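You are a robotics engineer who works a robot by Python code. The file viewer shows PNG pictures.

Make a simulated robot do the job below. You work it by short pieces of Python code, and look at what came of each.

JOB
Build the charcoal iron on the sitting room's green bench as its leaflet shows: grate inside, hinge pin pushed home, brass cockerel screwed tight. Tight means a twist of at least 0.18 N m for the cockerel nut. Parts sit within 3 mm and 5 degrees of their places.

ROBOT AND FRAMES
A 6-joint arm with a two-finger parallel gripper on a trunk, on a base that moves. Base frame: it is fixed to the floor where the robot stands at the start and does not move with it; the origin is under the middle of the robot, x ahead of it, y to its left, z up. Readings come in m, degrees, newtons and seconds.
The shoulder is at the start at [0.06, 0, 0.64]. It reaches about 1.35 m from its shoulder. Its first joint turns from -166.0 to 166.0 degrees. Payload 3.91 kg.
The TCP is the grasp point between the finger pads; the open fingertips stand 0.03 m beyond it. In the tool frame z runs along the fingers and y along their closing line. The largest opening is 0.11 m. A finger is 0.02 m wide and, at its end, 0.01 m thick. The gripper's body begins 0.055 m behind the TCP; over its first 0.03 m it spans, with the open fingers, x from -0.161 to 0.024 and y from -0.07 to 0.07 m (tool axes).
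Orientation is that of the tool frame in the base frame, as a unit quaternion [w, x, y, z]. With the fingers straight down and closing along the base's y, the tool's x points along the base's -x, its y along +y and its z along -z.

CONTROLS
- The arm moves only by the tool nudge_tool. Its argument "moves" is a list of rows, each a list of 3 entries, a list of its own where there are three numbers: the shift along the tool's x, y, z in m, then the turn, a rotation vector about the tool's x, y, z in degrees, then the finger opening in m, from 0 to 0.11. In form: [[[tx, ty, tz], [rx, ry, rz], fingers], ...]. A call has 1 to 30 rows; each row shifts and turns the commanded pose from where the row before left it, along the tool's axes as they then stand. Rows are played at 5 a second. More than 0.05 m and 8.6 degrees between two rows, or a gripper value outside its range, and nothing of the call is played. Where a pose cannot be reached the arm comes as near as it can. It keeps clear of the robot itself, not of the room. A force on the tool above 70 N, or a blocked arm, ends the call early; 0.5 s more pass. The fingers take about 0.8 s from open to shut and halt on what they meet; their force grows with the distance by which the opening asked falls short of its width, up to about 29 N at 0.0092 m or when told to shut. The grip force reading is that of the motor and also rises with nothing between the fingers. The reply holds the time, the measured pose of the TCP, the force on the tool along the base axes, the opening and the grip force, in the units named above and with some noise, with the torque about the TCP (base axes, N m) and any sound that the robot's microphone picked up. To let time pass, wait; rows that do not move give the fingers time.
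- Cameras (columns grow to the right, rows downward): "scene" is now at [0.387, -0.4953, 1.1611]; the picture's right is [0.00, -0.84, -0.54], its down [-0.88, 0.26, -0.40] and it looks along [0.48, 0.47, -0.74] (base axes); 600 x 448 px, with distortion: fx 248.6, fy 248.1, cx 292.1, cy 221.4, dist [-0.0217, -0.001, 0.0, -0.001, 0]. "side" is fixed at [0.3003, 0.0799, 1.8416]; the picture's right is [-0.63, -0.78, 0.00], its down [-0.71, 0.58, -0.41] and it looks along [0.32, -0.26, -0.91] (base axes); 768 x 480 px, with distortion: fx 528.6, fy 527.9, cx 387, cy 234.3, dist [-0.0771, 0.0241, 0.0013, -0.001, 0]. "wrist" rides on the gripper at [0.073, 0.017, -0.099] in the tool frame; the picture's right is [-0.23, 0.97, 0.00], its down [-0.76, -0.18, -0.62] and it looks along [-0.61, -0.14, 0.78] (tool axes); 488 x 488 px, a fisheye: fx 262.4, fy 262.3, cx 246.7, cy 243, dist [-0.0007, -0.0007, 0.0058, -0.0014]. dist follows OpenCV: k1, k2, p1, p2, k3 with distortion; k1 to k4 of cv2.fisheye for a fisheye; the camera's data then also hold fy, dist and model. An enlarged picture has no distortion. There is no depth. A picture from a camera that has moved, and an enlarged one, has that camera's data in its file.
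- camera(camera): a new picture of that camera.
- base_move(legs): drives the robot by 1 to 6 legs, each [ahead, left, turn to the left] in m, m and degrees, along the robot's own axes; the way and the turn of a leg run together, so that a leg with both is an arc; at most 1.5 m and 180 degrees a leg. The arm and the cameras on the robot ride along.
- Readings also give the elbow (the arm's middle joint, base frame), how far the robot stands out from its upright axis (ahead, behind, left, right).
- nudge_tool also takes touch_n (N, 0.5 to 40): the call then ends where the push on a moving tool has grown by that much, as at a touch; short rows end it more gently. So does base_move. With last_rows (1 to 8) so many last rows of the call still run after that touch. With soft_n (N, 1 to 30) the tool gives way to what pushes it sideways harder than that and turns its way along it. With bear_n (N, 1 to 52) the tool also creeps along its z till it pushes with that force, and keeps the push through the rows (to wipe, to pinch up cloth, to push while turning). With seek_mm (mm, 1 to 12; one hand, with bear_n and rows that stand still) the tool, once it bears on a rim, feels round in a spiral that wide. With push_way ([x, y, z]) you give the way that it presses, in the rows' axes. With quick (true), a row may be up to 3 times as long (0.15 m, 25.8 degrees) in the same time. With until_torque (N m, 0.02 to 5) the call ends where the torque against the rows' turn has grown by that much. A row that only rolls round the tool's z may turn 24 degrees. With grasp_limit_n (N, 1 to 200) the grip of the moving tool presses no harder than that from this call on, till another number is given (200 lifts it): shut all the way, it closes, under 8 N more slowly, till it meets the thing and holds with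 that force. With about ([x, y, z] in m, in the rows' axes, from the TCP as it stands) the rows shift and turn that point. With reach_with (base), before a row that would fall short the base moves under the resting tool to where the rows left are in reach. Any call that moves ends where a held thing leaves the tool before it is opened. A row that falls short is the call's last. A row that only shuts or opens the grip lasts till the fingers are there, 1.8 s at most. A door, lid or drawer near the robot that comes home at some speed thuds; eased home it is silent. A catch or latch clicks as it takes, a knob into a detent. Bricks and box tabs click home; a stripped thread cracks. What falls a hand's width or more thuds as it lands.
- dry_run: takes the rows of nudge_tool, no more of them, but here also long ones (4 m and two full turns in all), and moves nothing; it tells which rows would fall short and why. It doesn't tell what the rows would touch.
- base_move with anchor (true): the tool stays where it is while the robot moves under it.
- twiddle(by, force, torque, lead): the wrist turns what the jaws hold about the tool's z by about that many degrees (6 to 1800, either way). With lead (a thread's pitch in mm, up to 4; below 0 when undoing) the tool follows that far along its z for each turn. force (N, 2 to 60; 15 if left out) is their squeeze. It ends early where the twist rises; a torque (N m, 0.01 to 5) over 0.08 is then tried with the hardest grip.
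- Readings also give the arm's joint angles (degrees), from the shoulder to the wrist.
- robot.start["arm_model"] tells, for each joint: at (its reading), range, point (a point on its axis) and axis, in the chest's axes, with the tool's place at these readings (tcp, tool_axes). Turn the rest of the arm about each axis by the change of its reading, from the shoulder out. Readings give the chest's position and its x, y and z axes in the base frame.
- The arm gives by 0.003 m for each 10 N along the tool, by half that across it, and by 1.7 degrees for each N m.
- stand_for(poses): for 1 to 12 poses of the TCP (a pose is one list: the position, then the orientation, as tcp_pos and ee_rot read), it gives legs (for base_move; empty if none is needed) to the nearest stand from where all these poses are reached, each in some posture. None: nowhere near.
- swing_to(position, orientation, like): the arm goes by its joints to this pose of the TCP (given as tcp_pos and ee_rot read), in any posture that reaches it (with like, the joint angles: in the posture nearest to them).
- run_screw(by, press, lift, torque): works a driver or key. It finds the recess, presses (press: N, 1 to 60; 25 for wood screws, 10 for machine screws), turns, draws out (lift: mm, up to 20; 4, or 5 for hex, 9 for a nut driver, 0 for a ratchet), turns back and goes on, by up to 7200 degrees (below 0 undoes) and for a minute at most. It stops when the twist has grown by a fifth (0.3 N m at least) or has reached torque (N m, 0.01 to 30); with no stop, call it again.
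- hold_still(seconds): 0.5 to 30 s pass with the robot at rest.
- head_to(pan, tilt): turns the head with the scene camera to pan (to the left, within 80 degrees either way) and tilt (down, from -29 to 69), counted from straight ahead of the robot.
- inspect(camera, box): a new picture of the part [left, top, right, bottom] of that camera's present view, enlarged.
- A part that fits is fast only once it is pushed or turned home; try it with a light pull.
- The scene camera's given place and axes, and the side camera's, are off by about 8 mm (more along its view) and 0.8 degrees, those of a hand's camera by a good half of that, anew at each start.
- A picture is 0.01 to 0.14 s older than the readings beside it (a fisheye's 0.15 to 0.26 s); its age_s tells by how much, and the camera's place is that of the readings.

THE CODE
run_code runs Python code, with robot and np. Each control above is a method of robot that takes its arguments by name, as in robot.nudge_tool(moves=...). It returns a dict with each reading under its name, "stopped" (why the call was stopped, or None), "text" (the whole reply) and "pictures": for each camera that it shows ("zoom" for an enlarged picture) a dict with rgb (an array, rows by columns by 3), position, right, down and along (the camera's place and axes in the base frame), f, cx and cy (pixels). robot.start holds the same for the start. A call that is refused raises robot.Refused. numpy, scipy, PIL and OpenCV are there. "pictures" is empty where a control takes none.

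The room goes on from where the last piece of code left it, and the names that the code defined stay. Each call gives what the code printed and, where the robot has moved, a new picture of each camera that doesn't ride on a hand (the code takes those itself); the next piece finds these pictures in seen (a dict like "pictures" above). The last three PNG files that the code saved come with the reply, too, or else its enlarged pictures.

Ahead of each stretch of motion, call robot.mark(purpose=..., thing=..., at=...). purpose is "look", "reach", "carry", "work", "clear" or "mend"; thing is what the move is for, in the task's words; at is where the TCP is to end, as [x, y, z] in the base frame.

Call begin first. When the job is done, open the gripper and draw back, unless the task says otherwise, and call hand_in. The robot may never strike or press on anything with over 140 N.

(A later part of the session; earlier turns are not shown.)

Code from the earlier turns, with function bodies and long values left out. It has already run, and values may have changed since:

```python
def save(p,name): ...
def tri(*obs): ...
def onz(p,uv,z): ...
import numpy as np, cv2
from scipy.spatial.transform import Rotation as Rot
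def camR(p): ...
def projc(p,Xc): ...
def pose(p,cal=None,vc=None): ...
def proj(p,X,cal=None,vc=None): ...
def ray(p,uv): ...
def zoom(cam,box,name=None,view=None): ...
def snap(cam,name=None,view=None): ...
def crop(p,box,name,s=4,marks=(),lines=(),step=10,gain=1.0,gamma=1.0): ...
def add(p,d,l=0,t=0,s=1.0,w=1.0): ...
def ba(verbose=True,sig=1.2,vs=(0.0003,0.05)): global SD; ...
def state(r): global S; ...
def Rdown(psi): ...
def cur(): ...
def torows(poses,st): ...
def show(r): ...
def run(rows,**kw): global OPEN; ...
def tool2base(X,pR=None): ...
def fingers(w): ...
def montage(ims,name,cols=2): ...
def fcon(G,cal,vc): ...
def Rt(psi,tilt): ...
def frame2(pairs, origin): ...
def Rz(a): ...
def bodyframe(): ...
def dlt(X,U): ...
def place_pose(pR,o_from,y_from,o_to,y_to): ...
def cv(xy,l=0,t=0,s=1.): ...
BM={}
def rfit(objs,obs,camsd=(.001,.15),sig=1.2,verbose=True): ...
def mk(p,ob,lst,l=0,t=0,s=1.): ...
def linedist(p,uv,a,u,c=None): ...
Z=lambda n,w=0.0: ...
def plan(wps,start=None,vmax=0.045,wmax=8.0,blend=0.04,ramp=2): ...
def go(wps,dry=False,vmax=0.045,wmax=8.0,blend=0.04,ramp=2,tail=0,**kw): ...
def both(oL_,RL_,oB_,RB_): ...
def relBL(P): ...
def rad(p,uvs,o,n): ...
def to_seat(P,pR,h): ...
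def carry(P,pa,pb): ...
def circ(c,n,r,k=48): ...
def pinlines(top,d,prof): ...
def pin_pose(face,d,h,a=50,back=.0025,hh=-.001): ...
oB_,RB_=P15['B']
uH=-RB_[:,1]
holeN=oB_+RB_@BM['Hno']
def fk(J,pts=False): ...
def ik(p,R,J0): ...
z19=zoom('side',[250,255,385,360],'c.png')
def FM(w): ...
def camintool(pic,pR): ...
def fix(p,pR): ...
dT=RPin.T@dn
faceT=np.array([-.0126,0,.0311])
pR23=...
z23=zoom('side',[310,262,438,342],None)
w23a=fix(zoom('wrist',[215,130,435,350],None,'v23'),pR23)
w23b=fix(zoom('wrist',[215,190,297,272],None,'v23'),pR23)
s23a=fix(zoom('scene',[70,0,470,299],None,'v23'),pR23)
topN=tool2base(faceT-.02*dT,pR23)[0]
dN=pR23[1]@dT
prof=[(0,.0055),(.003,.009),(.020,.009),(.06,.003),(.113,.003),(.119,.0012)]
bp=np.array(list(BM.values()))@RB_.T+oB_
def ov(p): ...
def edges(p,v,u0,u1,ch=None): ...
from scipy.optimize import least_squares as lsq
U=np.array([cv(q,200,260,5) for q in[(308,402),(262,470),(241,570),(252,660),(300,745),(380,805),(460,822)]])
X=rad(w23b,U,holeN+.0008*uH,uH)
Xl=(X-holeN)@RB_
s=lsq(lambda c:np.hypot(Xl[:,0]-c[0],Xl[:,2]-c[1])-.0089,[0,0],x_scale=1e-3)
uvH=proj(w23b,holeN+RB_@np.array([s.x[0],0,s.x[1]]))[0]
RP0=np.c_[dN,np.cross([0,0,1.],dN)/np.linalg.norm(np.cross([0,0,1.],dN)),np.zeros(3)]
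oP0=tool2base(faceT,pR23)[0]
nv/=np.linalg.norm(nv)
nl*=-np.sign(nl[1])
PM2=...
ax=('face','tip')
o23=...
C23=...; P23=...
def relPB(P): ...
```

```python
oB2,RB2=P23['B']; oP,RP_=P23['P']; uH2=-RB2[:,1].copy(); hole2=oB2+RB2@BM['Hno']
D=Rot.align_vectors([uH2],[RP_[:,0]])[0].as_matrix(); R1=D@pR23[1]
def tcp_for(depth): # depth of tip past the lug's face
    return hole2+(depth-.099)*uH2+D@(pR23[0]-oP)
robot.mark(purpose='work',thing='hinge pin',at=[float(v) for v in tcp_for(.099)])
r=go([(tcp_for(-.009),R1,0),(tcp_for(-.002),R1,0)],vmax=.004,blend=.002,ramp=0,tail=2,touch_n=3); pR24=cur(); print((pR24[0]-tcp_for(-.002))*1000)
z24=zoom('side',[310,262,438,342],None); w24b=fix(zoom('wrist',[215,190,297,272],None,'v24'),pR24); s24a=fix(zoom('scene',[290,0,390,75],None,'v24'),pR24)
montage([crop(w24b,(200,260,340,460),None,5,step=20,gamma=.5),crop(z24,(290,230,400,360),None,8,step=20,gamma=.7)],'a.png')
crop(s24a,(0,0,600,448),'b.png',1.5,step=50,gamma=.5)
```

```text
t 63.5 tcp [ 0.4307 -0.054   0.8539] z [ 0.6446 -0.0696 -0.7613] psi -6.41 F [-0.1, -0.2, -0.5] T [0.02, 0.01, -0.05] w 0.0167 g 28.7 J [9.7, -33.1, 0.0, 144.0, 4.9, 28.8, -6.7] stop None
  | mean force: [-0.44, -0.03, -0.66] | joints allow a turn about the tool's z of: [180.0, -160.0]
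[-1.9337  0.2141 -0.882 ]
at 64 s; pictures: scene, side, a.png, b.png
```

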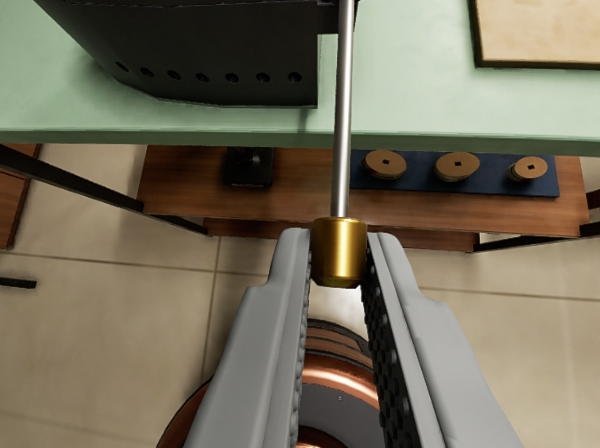

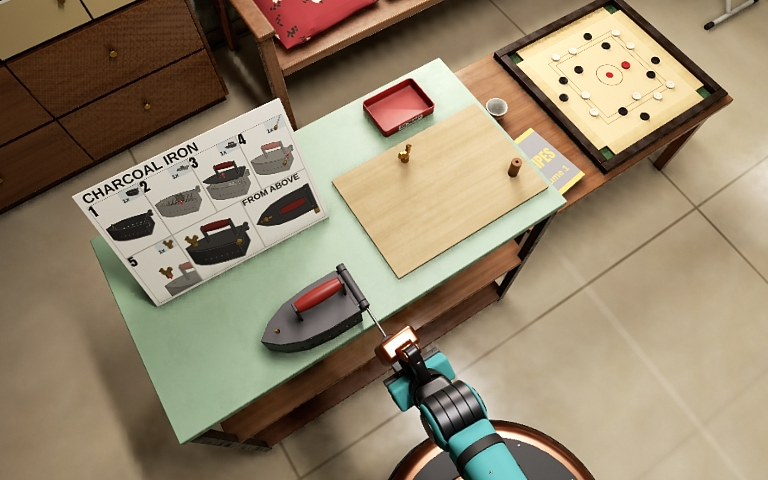

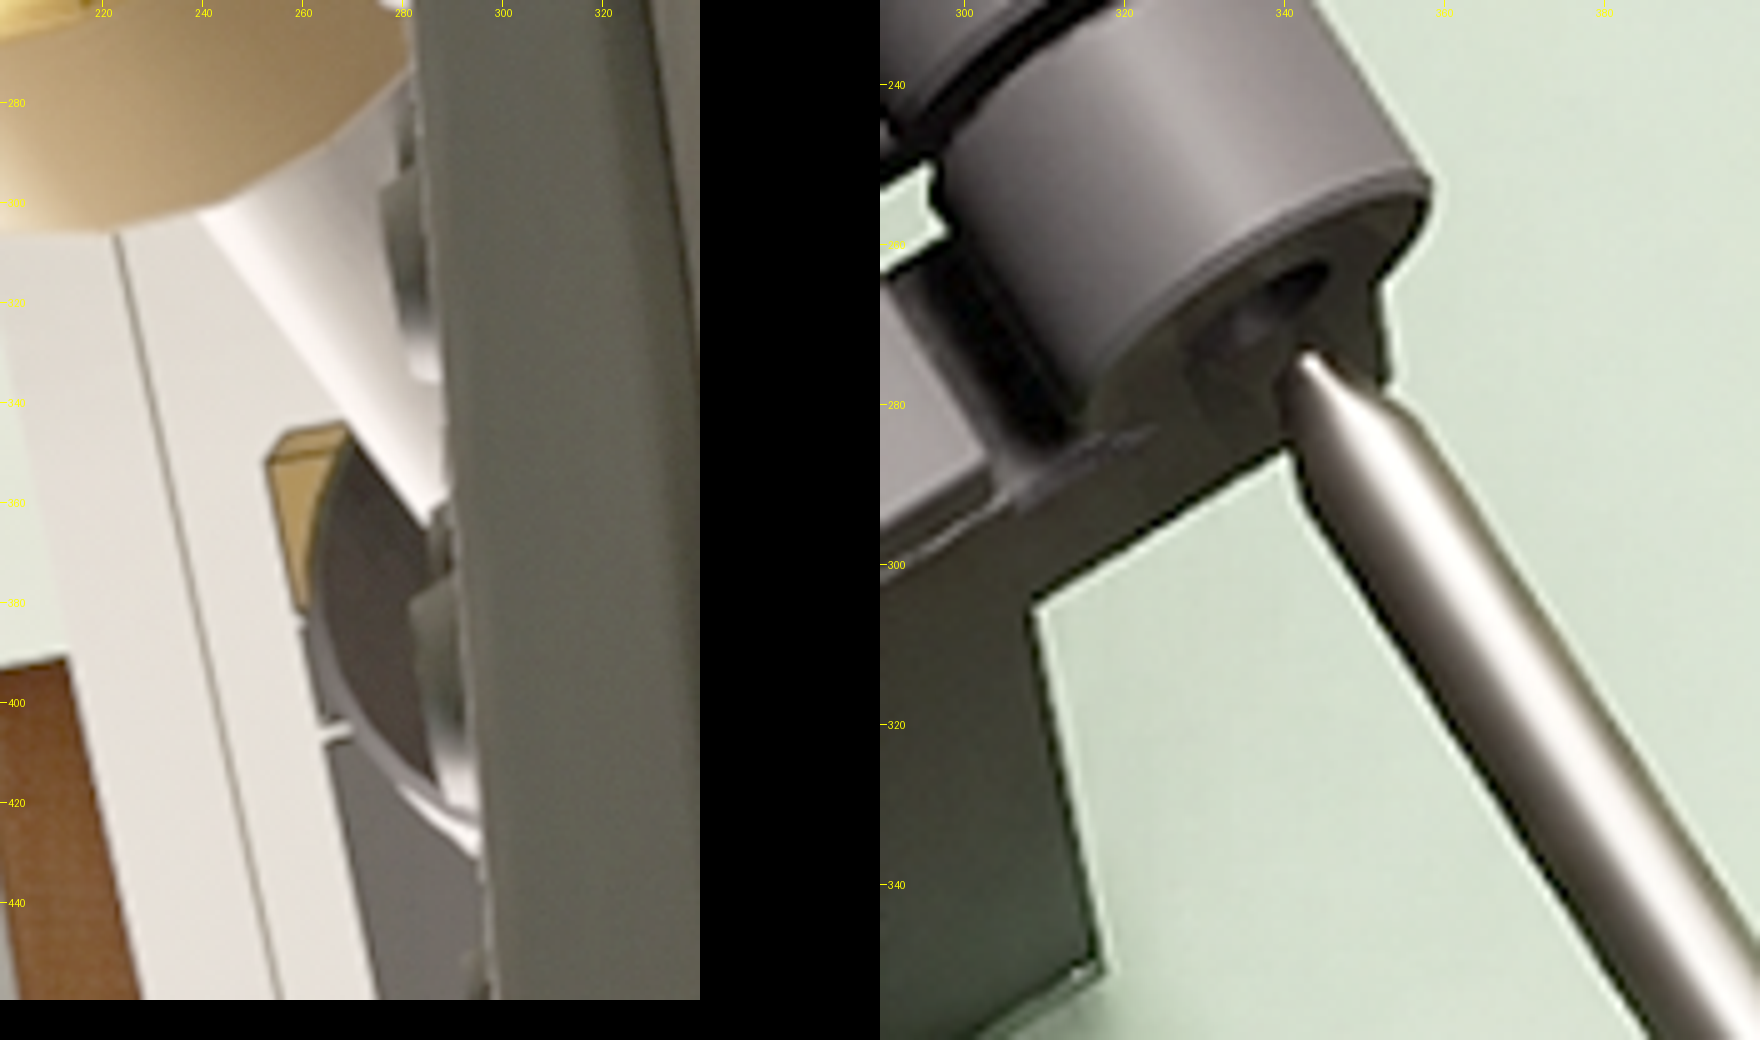

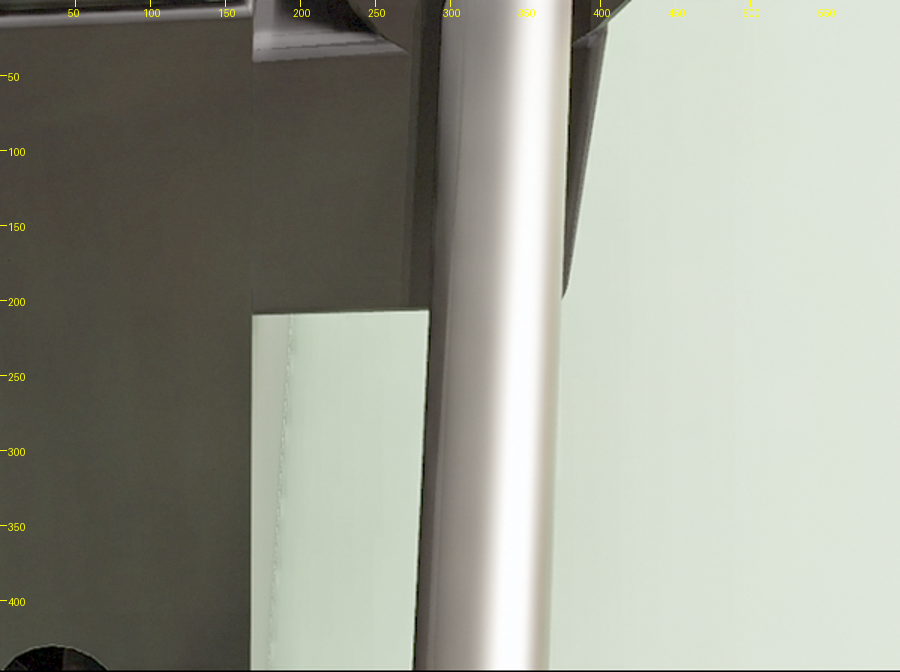

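```python
oP24,RP24=carry(P23['P'],pR23,pR24); tip=oP24+RP24@PM2['tip']
U=np.array([cv(q,200,260,5) for q in[(345,440),(315,520),(306,610),(330,710),(390,785),(470,830)]])
c=C23[('wristT','v23T')]; wq=dict(w24b); wq['position']=w24b['position']+c[:3]; Rq=Rot.from_rotvec(c[3:]).as_matrix()
for k in('right','down','along'): wq[k]=Rq@w24b[k]
X=rad(wq,U,tip+.0038*uH2,uH2); Xl=(X-tip)@RB2
s=lsq(lambda c:np.hypot(Xl[:,0]-c[0],Xl[:,2]-c[1])-.0089,[0,0],x_scale=1e-3); print('hole minus tip (x,z) mm',s.x*1000,(s.fun*1000).round(2))
if np.linalg.norm(s.x)<.0012:
    p,R=cur(); corr=RB2@np.array([0,0,s.x[1]*.7])
    robot.mark(purpose='work',thing='hinge pin',at=[float(v) for v in p+.102*uH2])
    r=go([(p+corr+.003*uH2,R,0),(p+corr+.045*uH2,R,0)],vmax=.005,blend=0,ramp=0,tail=2,touch_n=6,soft_n=3); pR25=cur(); print(RB2.T@(pR25[0]-p)*1000)
    z25=zoom('side',[310,262,438,342],None); s25a=fix(zoom('scene',[170,0,570,299],None,'v25'),pR25)
    crop(z25,(150,0,520,480),'a.png',2,step=50,gamma=.7); crop(s25a,(0,0,600,448),'b.png',1.6,step=50,gamma=.55)
```

```text
hole minus tip (x,z) mm [0.4535 1.1662] [ 0.04 -0.1  -0.04  0.12  0.06 -0.11]
at 64 s; pictures: none, as the robot has not moved
```

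```python
p,R=cur(); corr=RB2@np.array([.0001,0,.001])
robot.mark(purpose='work',thing='hinge pin',at=[float(v) for v in p+.102*uH2])
r=go([(p+corr+.003*uH2,R,0),(p+corr+.045*uH2,R,0)],vmax=.005,blend=0,ramp=0,tail=2,touch_n=6,soft_n=3); pR25=cur(); print(RB2.T@(pR25[0]-p)*1000)
z25=zoom('side',[310,262,438,342],None); s25a=fix(zoom('scene',[170,0,570,299],None,'v25'),pR25)
crop(z25,(150,0,520,480),'a.png',2,step=50,gamma=.7,marks=proj(z25,bp)); crop(s25a,(0,0,600,448),'b.png',1.6,step=50,gamma=.55)
```

```text
t 66.1 tcp [ 0.4772 -0.0599  0.8532] z [ 0.6446 -0.0696 -0.7613] psi -6.41 F [0.0, 0.1, -0.8] T [0.04, 0.01, -0.03] w 0.0167 g 29.1 J [9.2, -27.5, 0.0, 141.1, 4.6, 26.0, -6.2] stop None
  | mean force: [0.25, 0.17, -0.26] | joints allow a turn about the tool's z of: [180.0, -160.0]
[ -0.7477 -46.8668  -0.7017]
at 66 s; pictures: scene, side, a.png, b.png
```

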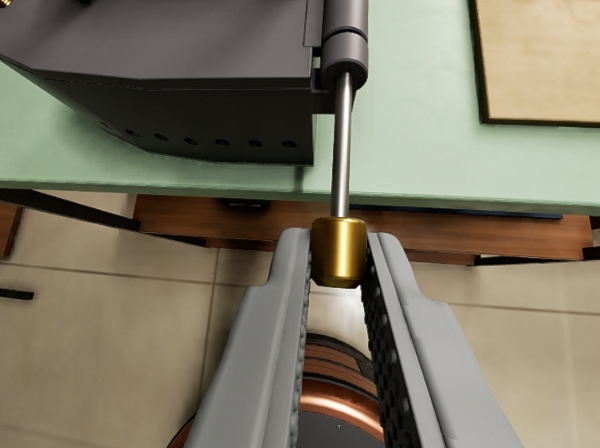

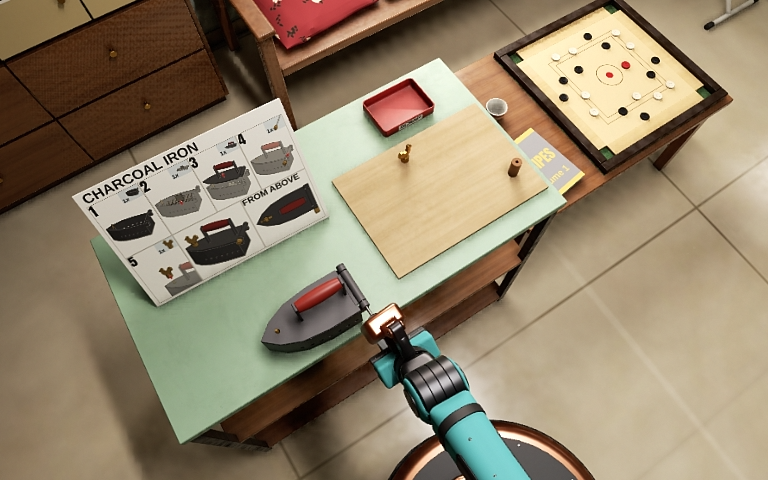

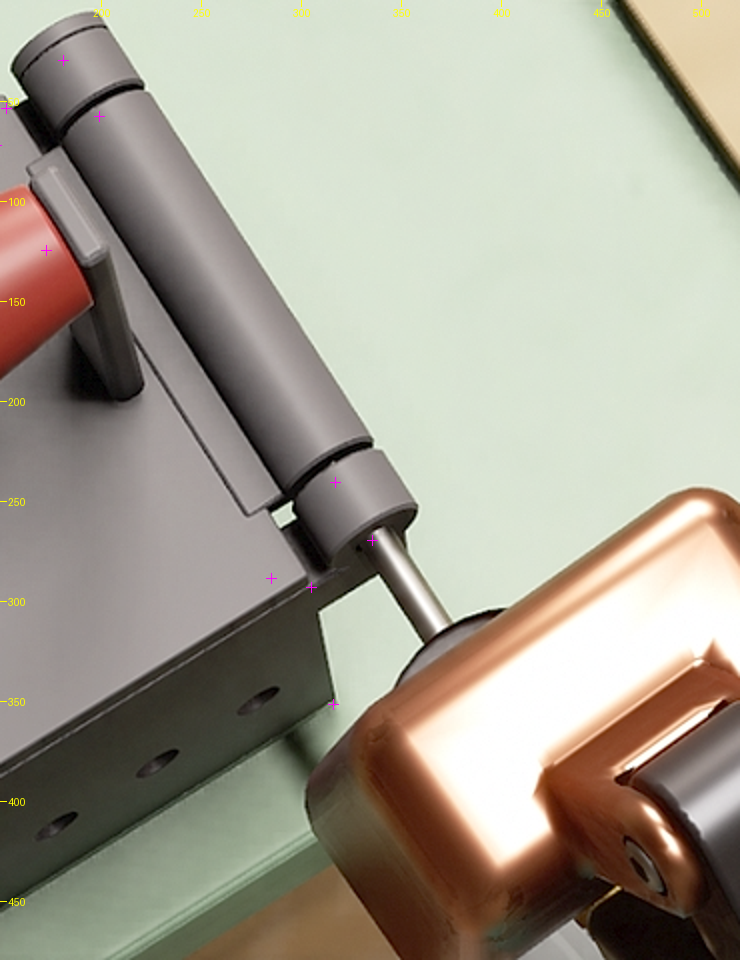

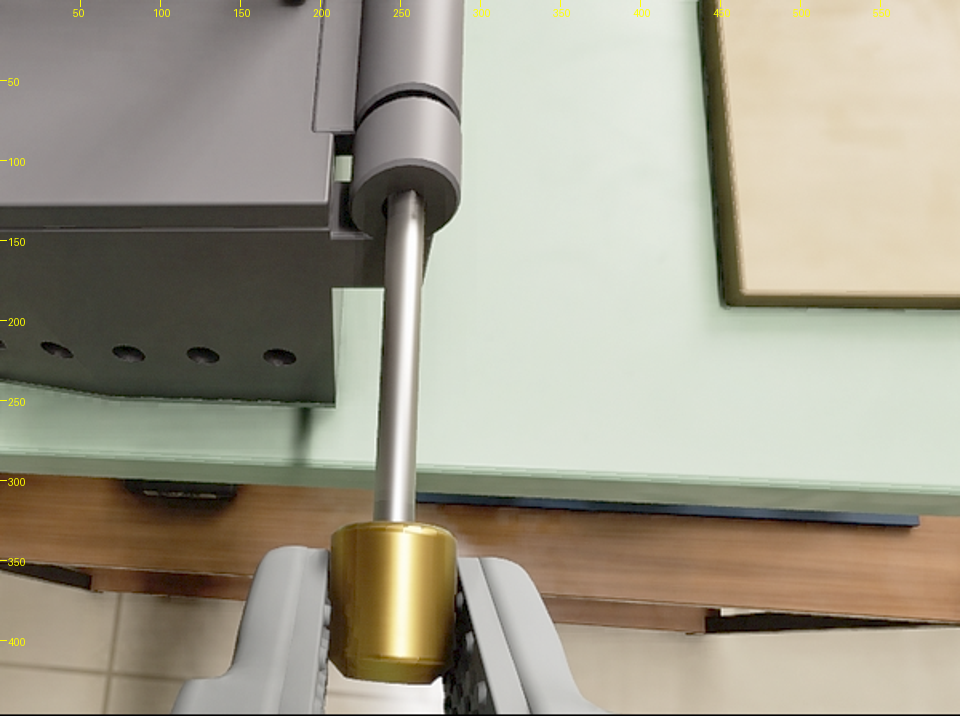

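```python
p,R=cur()
r=go([(p+.058*uH2+[0,0,.0003],R,0)],vmax=.005,blend=0,ramp=0,tail=2,touch_n=6,soft_n=3); pR26=cur(); print(RB2.T@(pR26[0]-p)*1000)
z26=zoom('side',[250,255,385,360],None); s26a=fix(zoom('scene',[220,90,460,269],None,'v26'),pR26)
crop(z26,(110,20,700,460),'a.png',1.6,step=50,gamma=.7,marks=proj(z26,bp)); crop(s26a,(0,0,600,448),'b.png',1.6,step=50,gamma=.55)
```

```text
t 69.2 tcp [ 0.5308 -0.0653  0.8547] z [ 0.6446 -0.0696 -0.7613] psi -6.41 F [-0.2, 0.6, -0.2] T [-0.01, 0.02, -0.04] w 0.0166 g 29.3 J [8.7, -21.1, 0.0, 137.1, 4.2, 23.5, -5.5] stop stopped in row 14: the force on the tool changed by as much as was asked; the commanded pose now lies on the row's line, as far along as the tool got
  | mean force: [-9.64, 1.22, 3.24] | joints allow a turn about the tool's z of: [180.0, -160.0] | stopped in row 14: the force on the tool changed by as much as was asked; the commanded pose now lies on the row's line, as far along as the tool got
[  0.5322 -53.8688   1.4969]
at 69 s; pictures: scene, side, a.png, b.png
```

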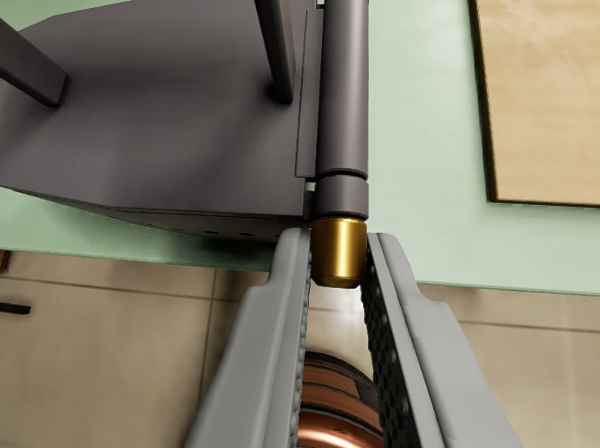

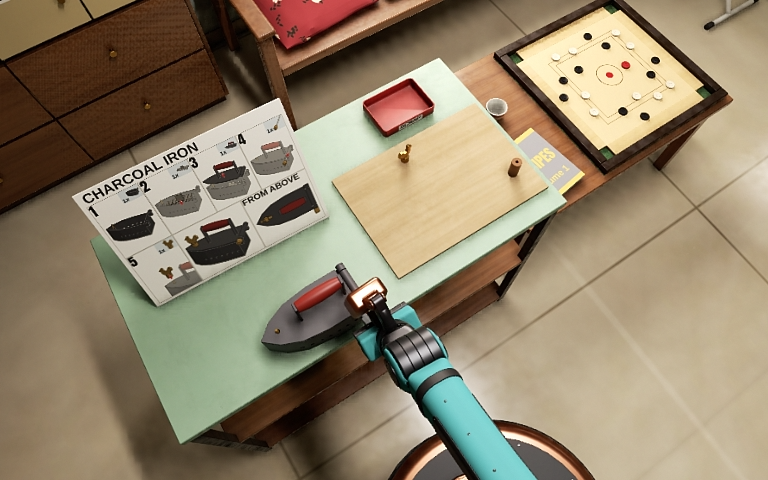

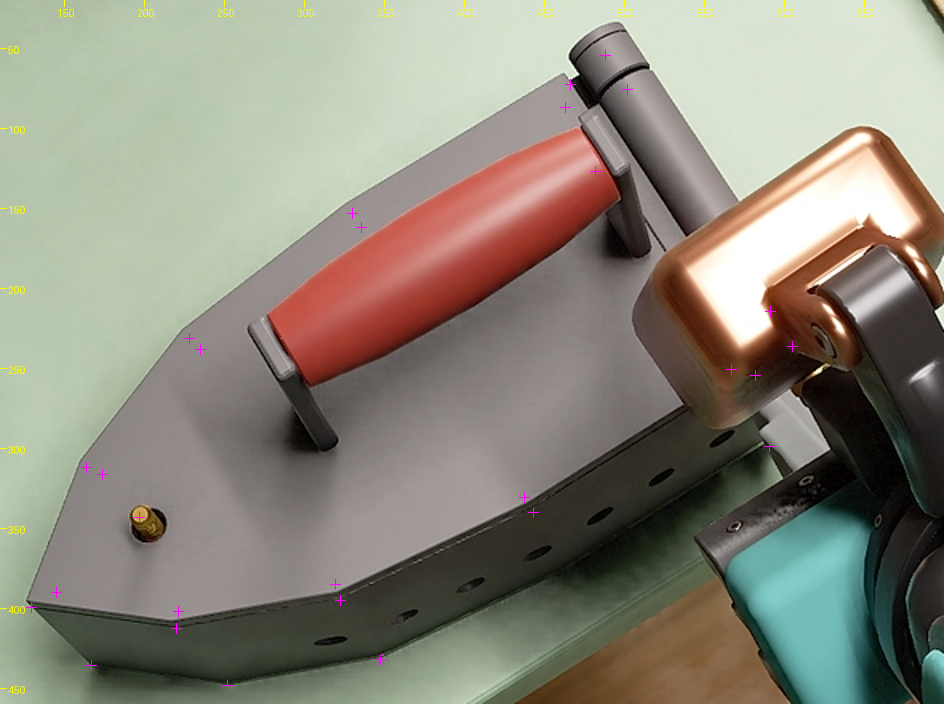

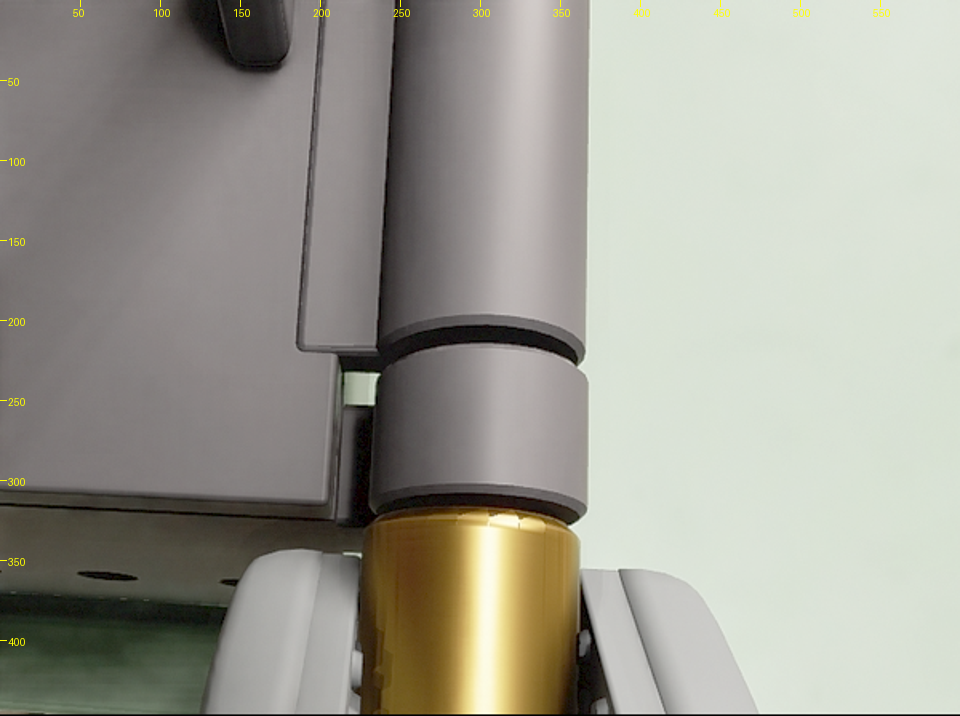

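```python
def shift(a,b,box):
    l,t,r_,b_=box; A=cv2.cvtColor(a['rgb'],cv2.COLOR_RGB2GRAY).astype(np.float32)[t:b_,l:r_]; B=cv2.cvtColor(b['rgb'],cv2.COLOR_RGB2GRAY).astype(np.float32)
    W=np.array([[1,0,l],[0,1,t]],np.float32); _,W=cv2.findTransformECC(A,B,W,cv2.MOTION_TRANSLATION,(3,100,1e-6),None,3); d=W[:,2]-[l,t]; c=np.array([(l+r_)/2,(t+b_)/2])
    return (RB2.T@(onz(b,c+d,.84)-onz(a,c,.84))*1000).round(2)
print('far lug',shift(z19,z26,(465,28,525,62)),'nose',shift(z19,z26,(120,380,180,440)),'lid corner',shift(z19,z26,(420,60,475,95)))
lf5=zoom('side',[275,175,325,215],None); s26b=zoom('scene',[290,175,390,250],None,'v26')
montage([crop(lf5,(200,40,650,480),None,1.4,step=0,gamma=.6),crop(s26b,(0,0,600,448),None,1.3,step=50,gamma=.55)],'a.png')
```

```text
far lug [ 0.53 -1.72 -0.  ] nose [ 0.08  0.4  -0.  ] lid corner [ 0.61 -1.52 -0.  ]
at 69 s; pictures: a.png
```

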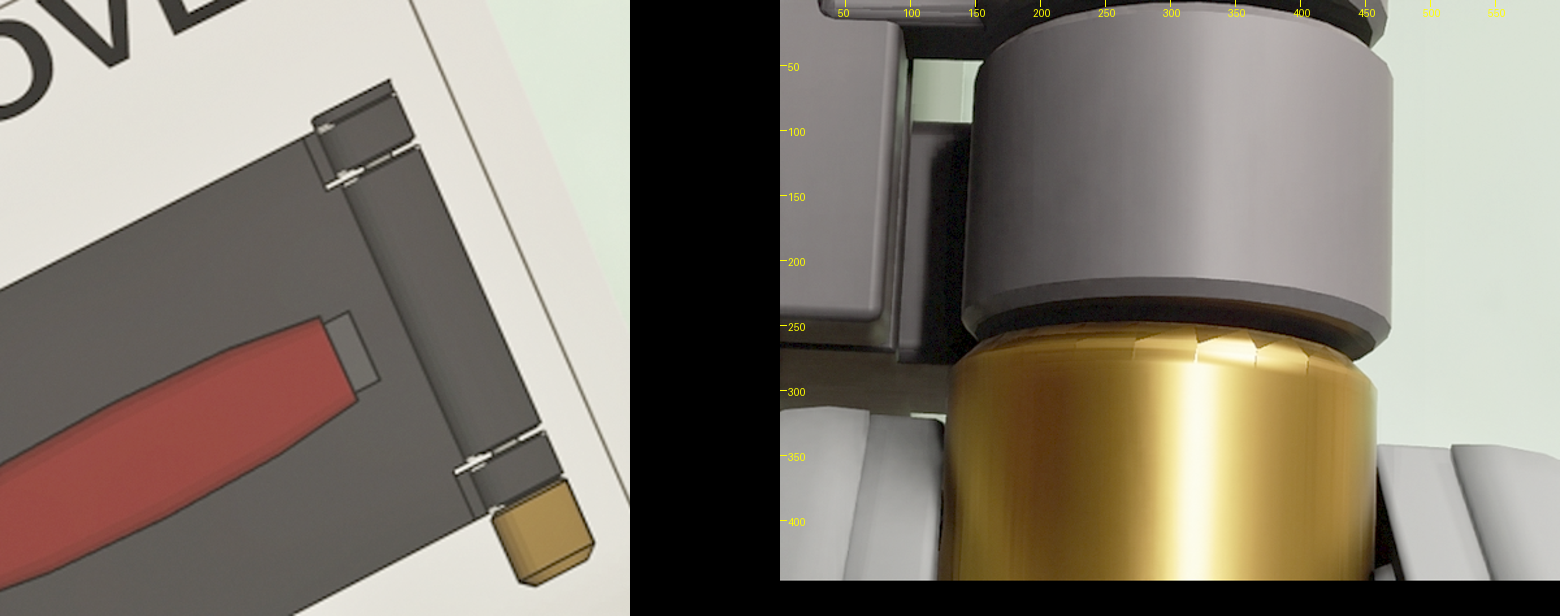

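```python
p,R=cur(); way=[float(v) for v in R.T@uH2]
robot.mark(purpose='work',thing='hinge pin',at=[float(v) for v in p+.001*uH2])
r=run(Z(5),bear_n=8,push_way=way); pR27=cur(); print(RB2.T@(pR27[0]-p)*1000)
z27=zoom('side',[250,255,385,360],None); s27b=zoom('scene',[290,175,390,250],None,'v27')
print('far lug',shift(z19,z27,(465,28,525,62)),'nose',shift(z19,z27,(120,380,180,440)))
montage([crop(f,(0,100,600,448),None,1.3,step=50,gamma=.55) for f in(s26b,s27b)],'a.png')
```

```text
t 70.4 tcp [ 0.5334 -0.0658  0.8543] z [ 0.6429 -0.0669 -0.763 ] psi -6.31 F [-7.4, -0.3, -0.5] T [-0.04, 0.14, 0.03] w 0.0166 g 29.3 J [8.6, -20.8, 0.0, 136.8, 4.0, 23.8, -5.4] stop None
  | mean force: [-4.29, -0.38, -0.24] | joints allow a turn about the tool's z of: [180.0, -160.0]
[-0.2112 -2.6392 -0.4   ]
far lug [ 0.66 -2.31 -0.  ] nose [ 0.1   0.43 -0.  ]
at 70 s; pictures: scene, side, a.png
```

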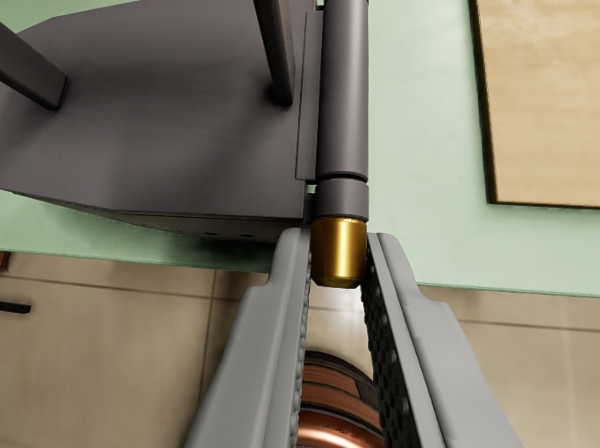

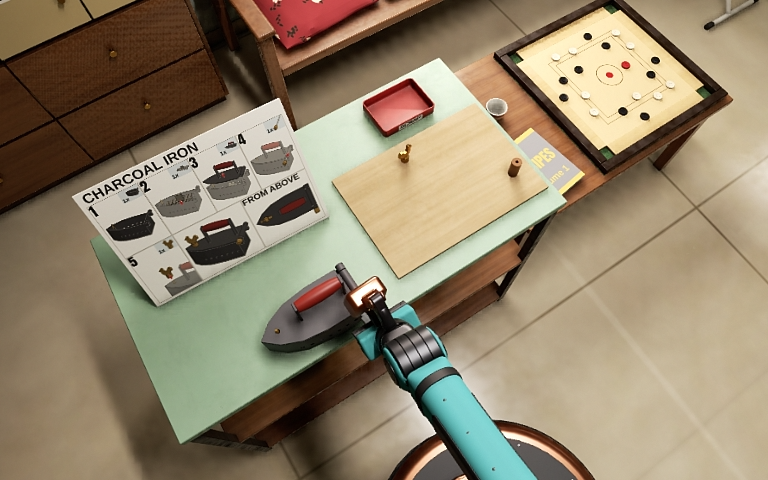

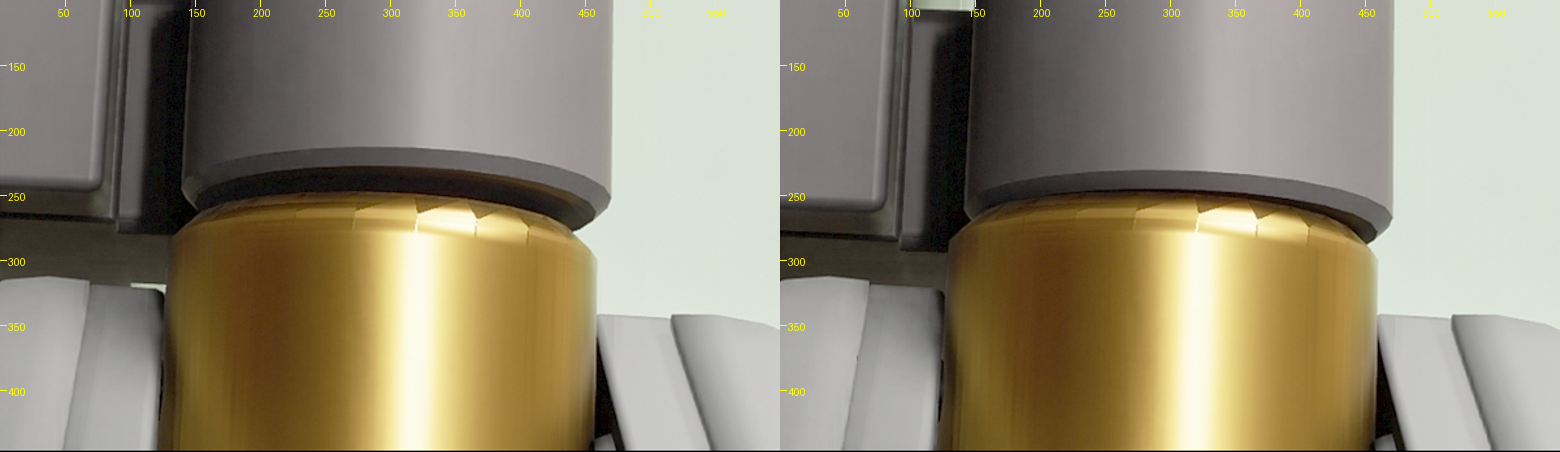

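```python
p,R=cur(); v=R.T@uH2
robot.mark(purpose='work',thing='hinge pin',at=[float(v) for v in p-.001*uH2])
r=run([[[float(a) for a in -.0012*v],[0,0,0],0.0]]*3+Z(3)); print(RB2.T@(cur()[0]-p)*1000)
z28=zoom('side',[250,255,385,360],None); s28b=zoom('scene',[290,175,390,250],None,'v28')
print('far lug',shift(z19,z28,(465,28,525,62)),'nose',shift(z19,z28,(120,380,180,440)))
montage([crop(f,(0,100,600,448),None,1.3,step=50,gamma=.55) for f in(s27b,s28b)],'a.png')
```

```text
t 72.1 tcp [ 0.5313 -0.0664  0.855 ] z [ 0.6447 -0.0689 -0.7613] psi -6.27 F [-0.6, -0.1, -0.7] T [0.01, 0.04, -0.04] w 0.0166 g 28.9 J [8.7, -21.0, 0.0, 137.1, 4.2, 23.5, -5.6] stop None
  | mean force: [-0.01, 0.01, -0.53] | joints allow a turn about the tool's z of: [180.0, -160.0]
[-0.8269  2.0212  0.7007]
far lug [ 0.73 -2.5  -0.  ] nose [ 0.11  0.43 -0.  ]
at 72 s; pictures: scene, side, a.png
```

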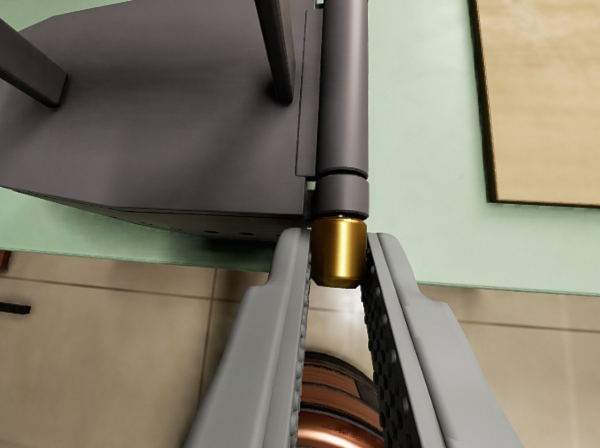

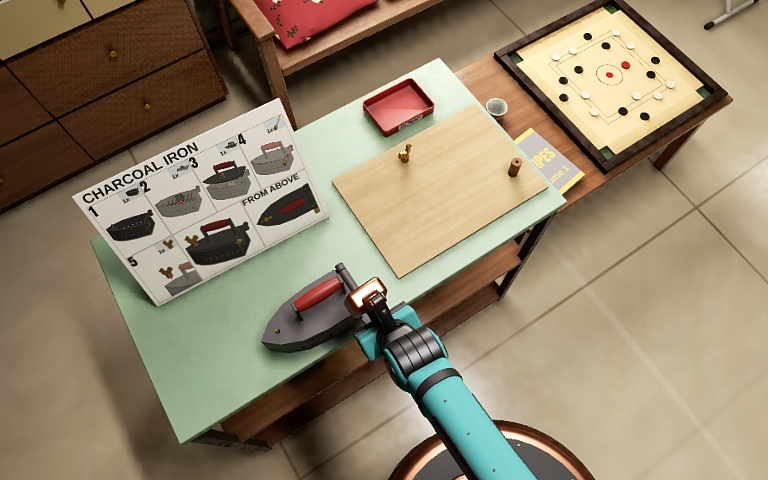

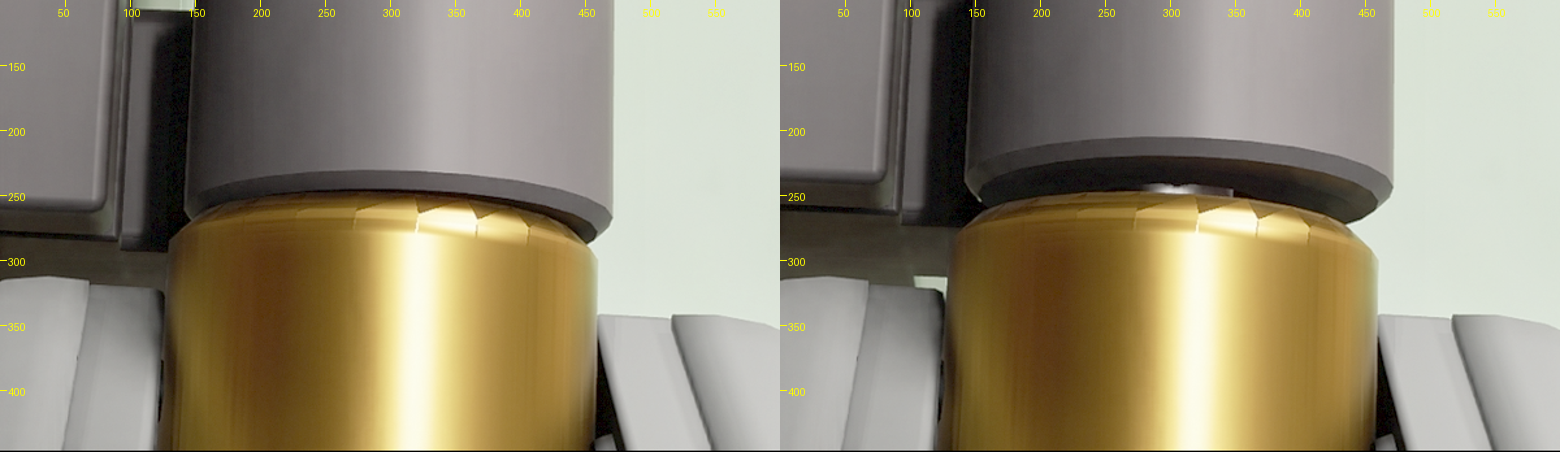

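```python
uH3=Rz(0.85)@uH2
p,R=cur(); v=R.T@uH3; row=lambda s:[[float(a) for a in s*v],[0,0,0],0.0]
robot.mark(purpose='work',thing='hinge pin',at=[float(a) for a in p+.0015*uH3])
r=run([row(-.004)]*3+[row(.004)]*3+[row(.0012)]*2+Z(2))
s29a=zoom('scene',[290,175,390,250],None,'v29')
r=run(Z(12),bear_n=27); print(RB2.T@(cur()[0]-p)*1000)
z29=zoom('side',[250,255,385,360],None); s29b=zoom('scene',[290,175,390,250],None,'v29')
print('far lug',shift(z19,z29,(465,28,525,62)),'nose',shift(z19,z29,(120,380,180,440)))
montage([crop(f,(0,100,600,448),None,1.3,step=50,gamma=.55) for f in(s29a,s29b)],'a.png')
```

```text
t 74.2 tcp [ 0.5317 -0.0663  0.8553] z [ 0.6447 -0.0689 -0.7613] psi -6.27 F [0.8, -0.4, -0.2] T [-0.02, 0.0, -0.01] w 0.0167 g 28.7 J [8.6, -21.0, 0.0, 137.0, 4.0, 23.5, -5.4] stop None
  | mean force: [-0.76, -0.7, -0.13] | joints allow a turn about the tool's z of: [180.0, -160.0]
t 76.9 tcp [ 0.5374 -0.0665  0.851 ] z [ 0.653  -0.0687 -0.7542] psi -6.16 F [-15.9, -4.5, 19.5] T [-0.12, -0.18, 0.05] w 0.0167 g 29.3 J [8.6, -20.0, 0.0, 137.1, 4.4, 22.0, -6.0] stop None
  | mean force: [-12.85, -3.4, 15.19] | joints allow a turn about the tool's z of: [180.0, -160.0]
[ 0.5688 -6.0738 -4.0007]
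far lug [ 2.33 -5.3  -0.  ] nose [ 0.78  1.15 -0.  ]
at 77 s; pictures: scene, side, a.png
```

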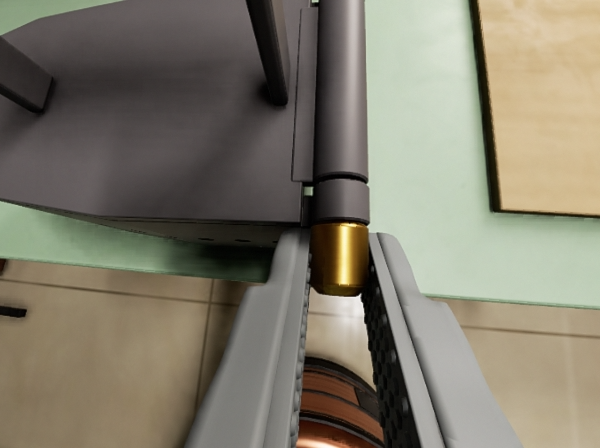

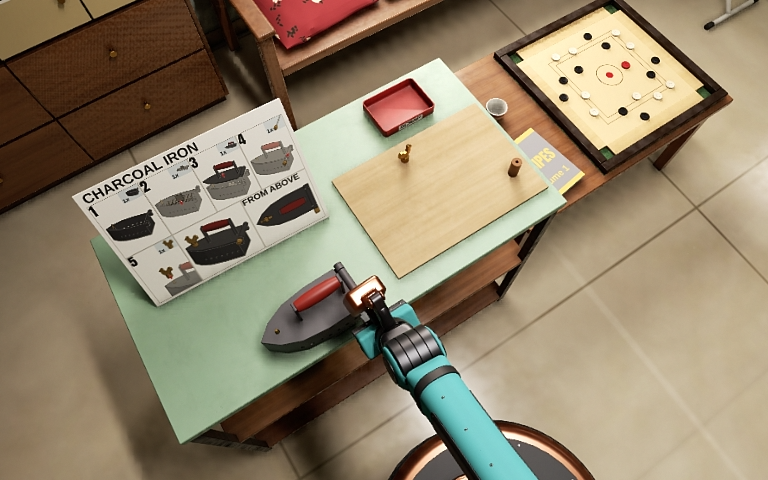

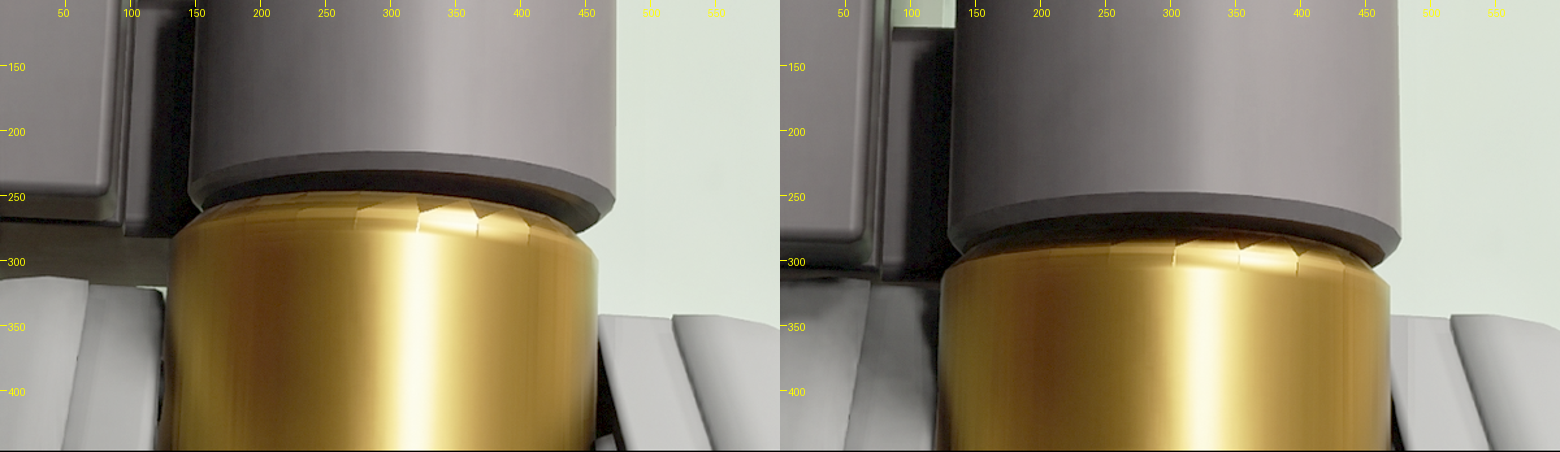

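```python
p,R=cur()
r=run(Z(9),bear_n=2); print(RB2.T@(cur()[0]-p)*1000)
s30a=zoom('scene',[290,175,390,250],None,'v30')
p,R=cur(); uH4=Rz(1.9)@uH2; v=R.T@uH4
r=run([row(-.0012)]*2+Z(3)); print(RB2.T@(cur()[0]-p)*1000)
z30=zoom('side',[250,255,385,360],None); s30b=zoom('scene',[290,175,390,250],None,'v30')
print('far lug',shift(z19,z30,(465,28,525,62)),'nose',shift(z19,z30,(120,380,180,440)))
montage([crop(f,(0,100,600,448),None,1.3,step=50,gamma=.55) for f in(s30a,s30b)],'a.png')
```

```text
t 78.9 tcp [ 0.5376 -0.0661  0.8515] z [ 0.6466 -0.0698 -0.7596] psi -6.42 F [2.9, -3.5, 3.8] T [-0.04, -0.03, 0.02] w 0.0167 g 28.9 J [8.6, -20.2, 0.0, 137.0, 4.2, 22.6, -5.6] stop None
  | mean force: [-2.41, -3.98, 6.64] | joints allow a turn about the tool's z of: [180.0, -160.0]
[ 0.42   -0.1548  0.4997]
t 80.0 tcp [ 0.5353 -0.0662  0.8505] z [ 0.6479 -0.0717 -0.7584] psi -6.37 F [2.3, -4.4, 3.6] T [-0.02, -0.1, 0.03] w 0.0167 g 29.1 J [8.6, -20.6, 0.0, 137.2, 4.2, 22.7, -5.6] stop None
  | mean force: [1.83, -3.69, 2.61] | joints allow a turn about the tool's z of: [180.0, -160.0]
[-0.3533  2.2751 -0.9996]
far lug [ 2.46 -5.48 -0.  ] nose [ 0.88  1.18 -0.  ]
at 80 s; pictures: scene, side, a.png
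```

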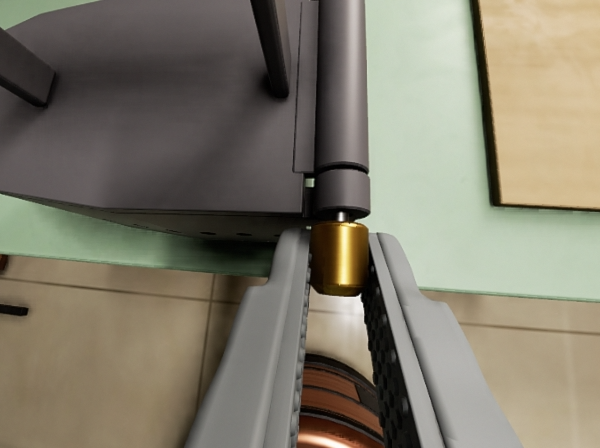

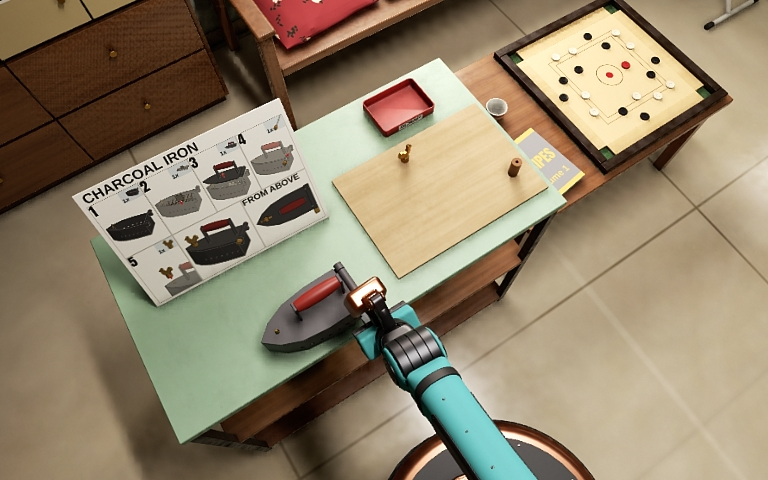

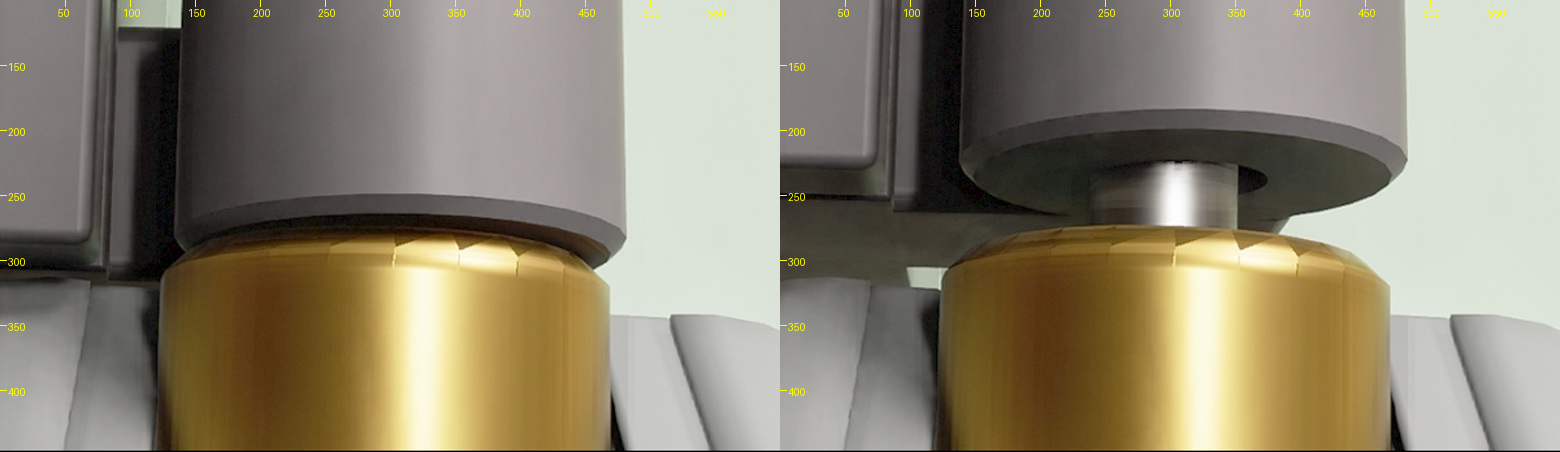

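```python
z31=z30
def bodyfromside(z,ref=z19):
    a=shift(ref,z,(465,28,525,62))/1000; b=shift(ref,z,(120,380,180,440))/1000
    pa=np.array([-.012,-.047]); pb=np.array([.185,0.003]); A=np.array([[1,0,-pa[1]],[0,1,pa[0]],[1,0,-pb[1]],[0,1,pb[0]]]); x=np.linalg.lstsq(A,np.r_[a[:2],b[:2]],rcond=None)[0]
    return x
xb=bodyfromside(z30); print(xb[:2]*1000,np.degrees(xb[2])); dyaw=np.degrees(xb[2]); uH4=Rz(dyaw)@uH2
p,R=cur(); Rn=Rz(dyaw)@R1; hc=p+R@(faceT-.01*dT)
pn=hc-Rn@(faceT-.01*dT)-.0033*Rn[:,2]+[0,-.0007,.0003]
robot.mark(purpose='mend',thing='hinge pin',at=[float(a) for a in pn])
r=run(Z(1,.024)+torows([(pn,Rn,.024)],(p,R))+Z(2,.024)); pR31=cur()
s31a=fix(zoom('scene',[240,140,440,289],None,'v31'),pR31); w31a=fix(zoom('wrist',[195,170,305,280],None,'v31'),pR31)
topN=tool2base(faceT-.02*dT,pR31)[0]; dN=pR31[1]@dT; prof=[(0,.0062),(.003,.009),(.020,.009)]; fp=tool2base(np.array(list(FM(S['width']).values())),pR31)
montage([crop(f,(0,0,f['rgb'].shape[1],f['rgb'].shape[0]),None,1.4,step=50,gamma=.55,lines=[proj(f,c) for c in pinlines(topN,dN,prof)],marks=proj(f,fp)) for f in(s31a,w31a)],'a.png')
```

```text
[ 0.9292 -5.0628] 1.9293513572898824
t 81.6 tcp [ 0.5335 -0.068   0.8542] z [ 0.64   -0.0458 -0.767 ] psi -4.17 F [-0.3, 1.1, 1.1] T [0.0, 0.01, 0.03] w 0.0234 g 0.1 J [9.7, -20.6, 0.0, 136.8, 8.9, 24.3, -12.3] stop None
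  | mean force: [0.25, -0.09, 0.18] | joints allow a turn about the tool's z of: [180.0, -160.0]
at 82 s; pictures: scene, side, a.png
```

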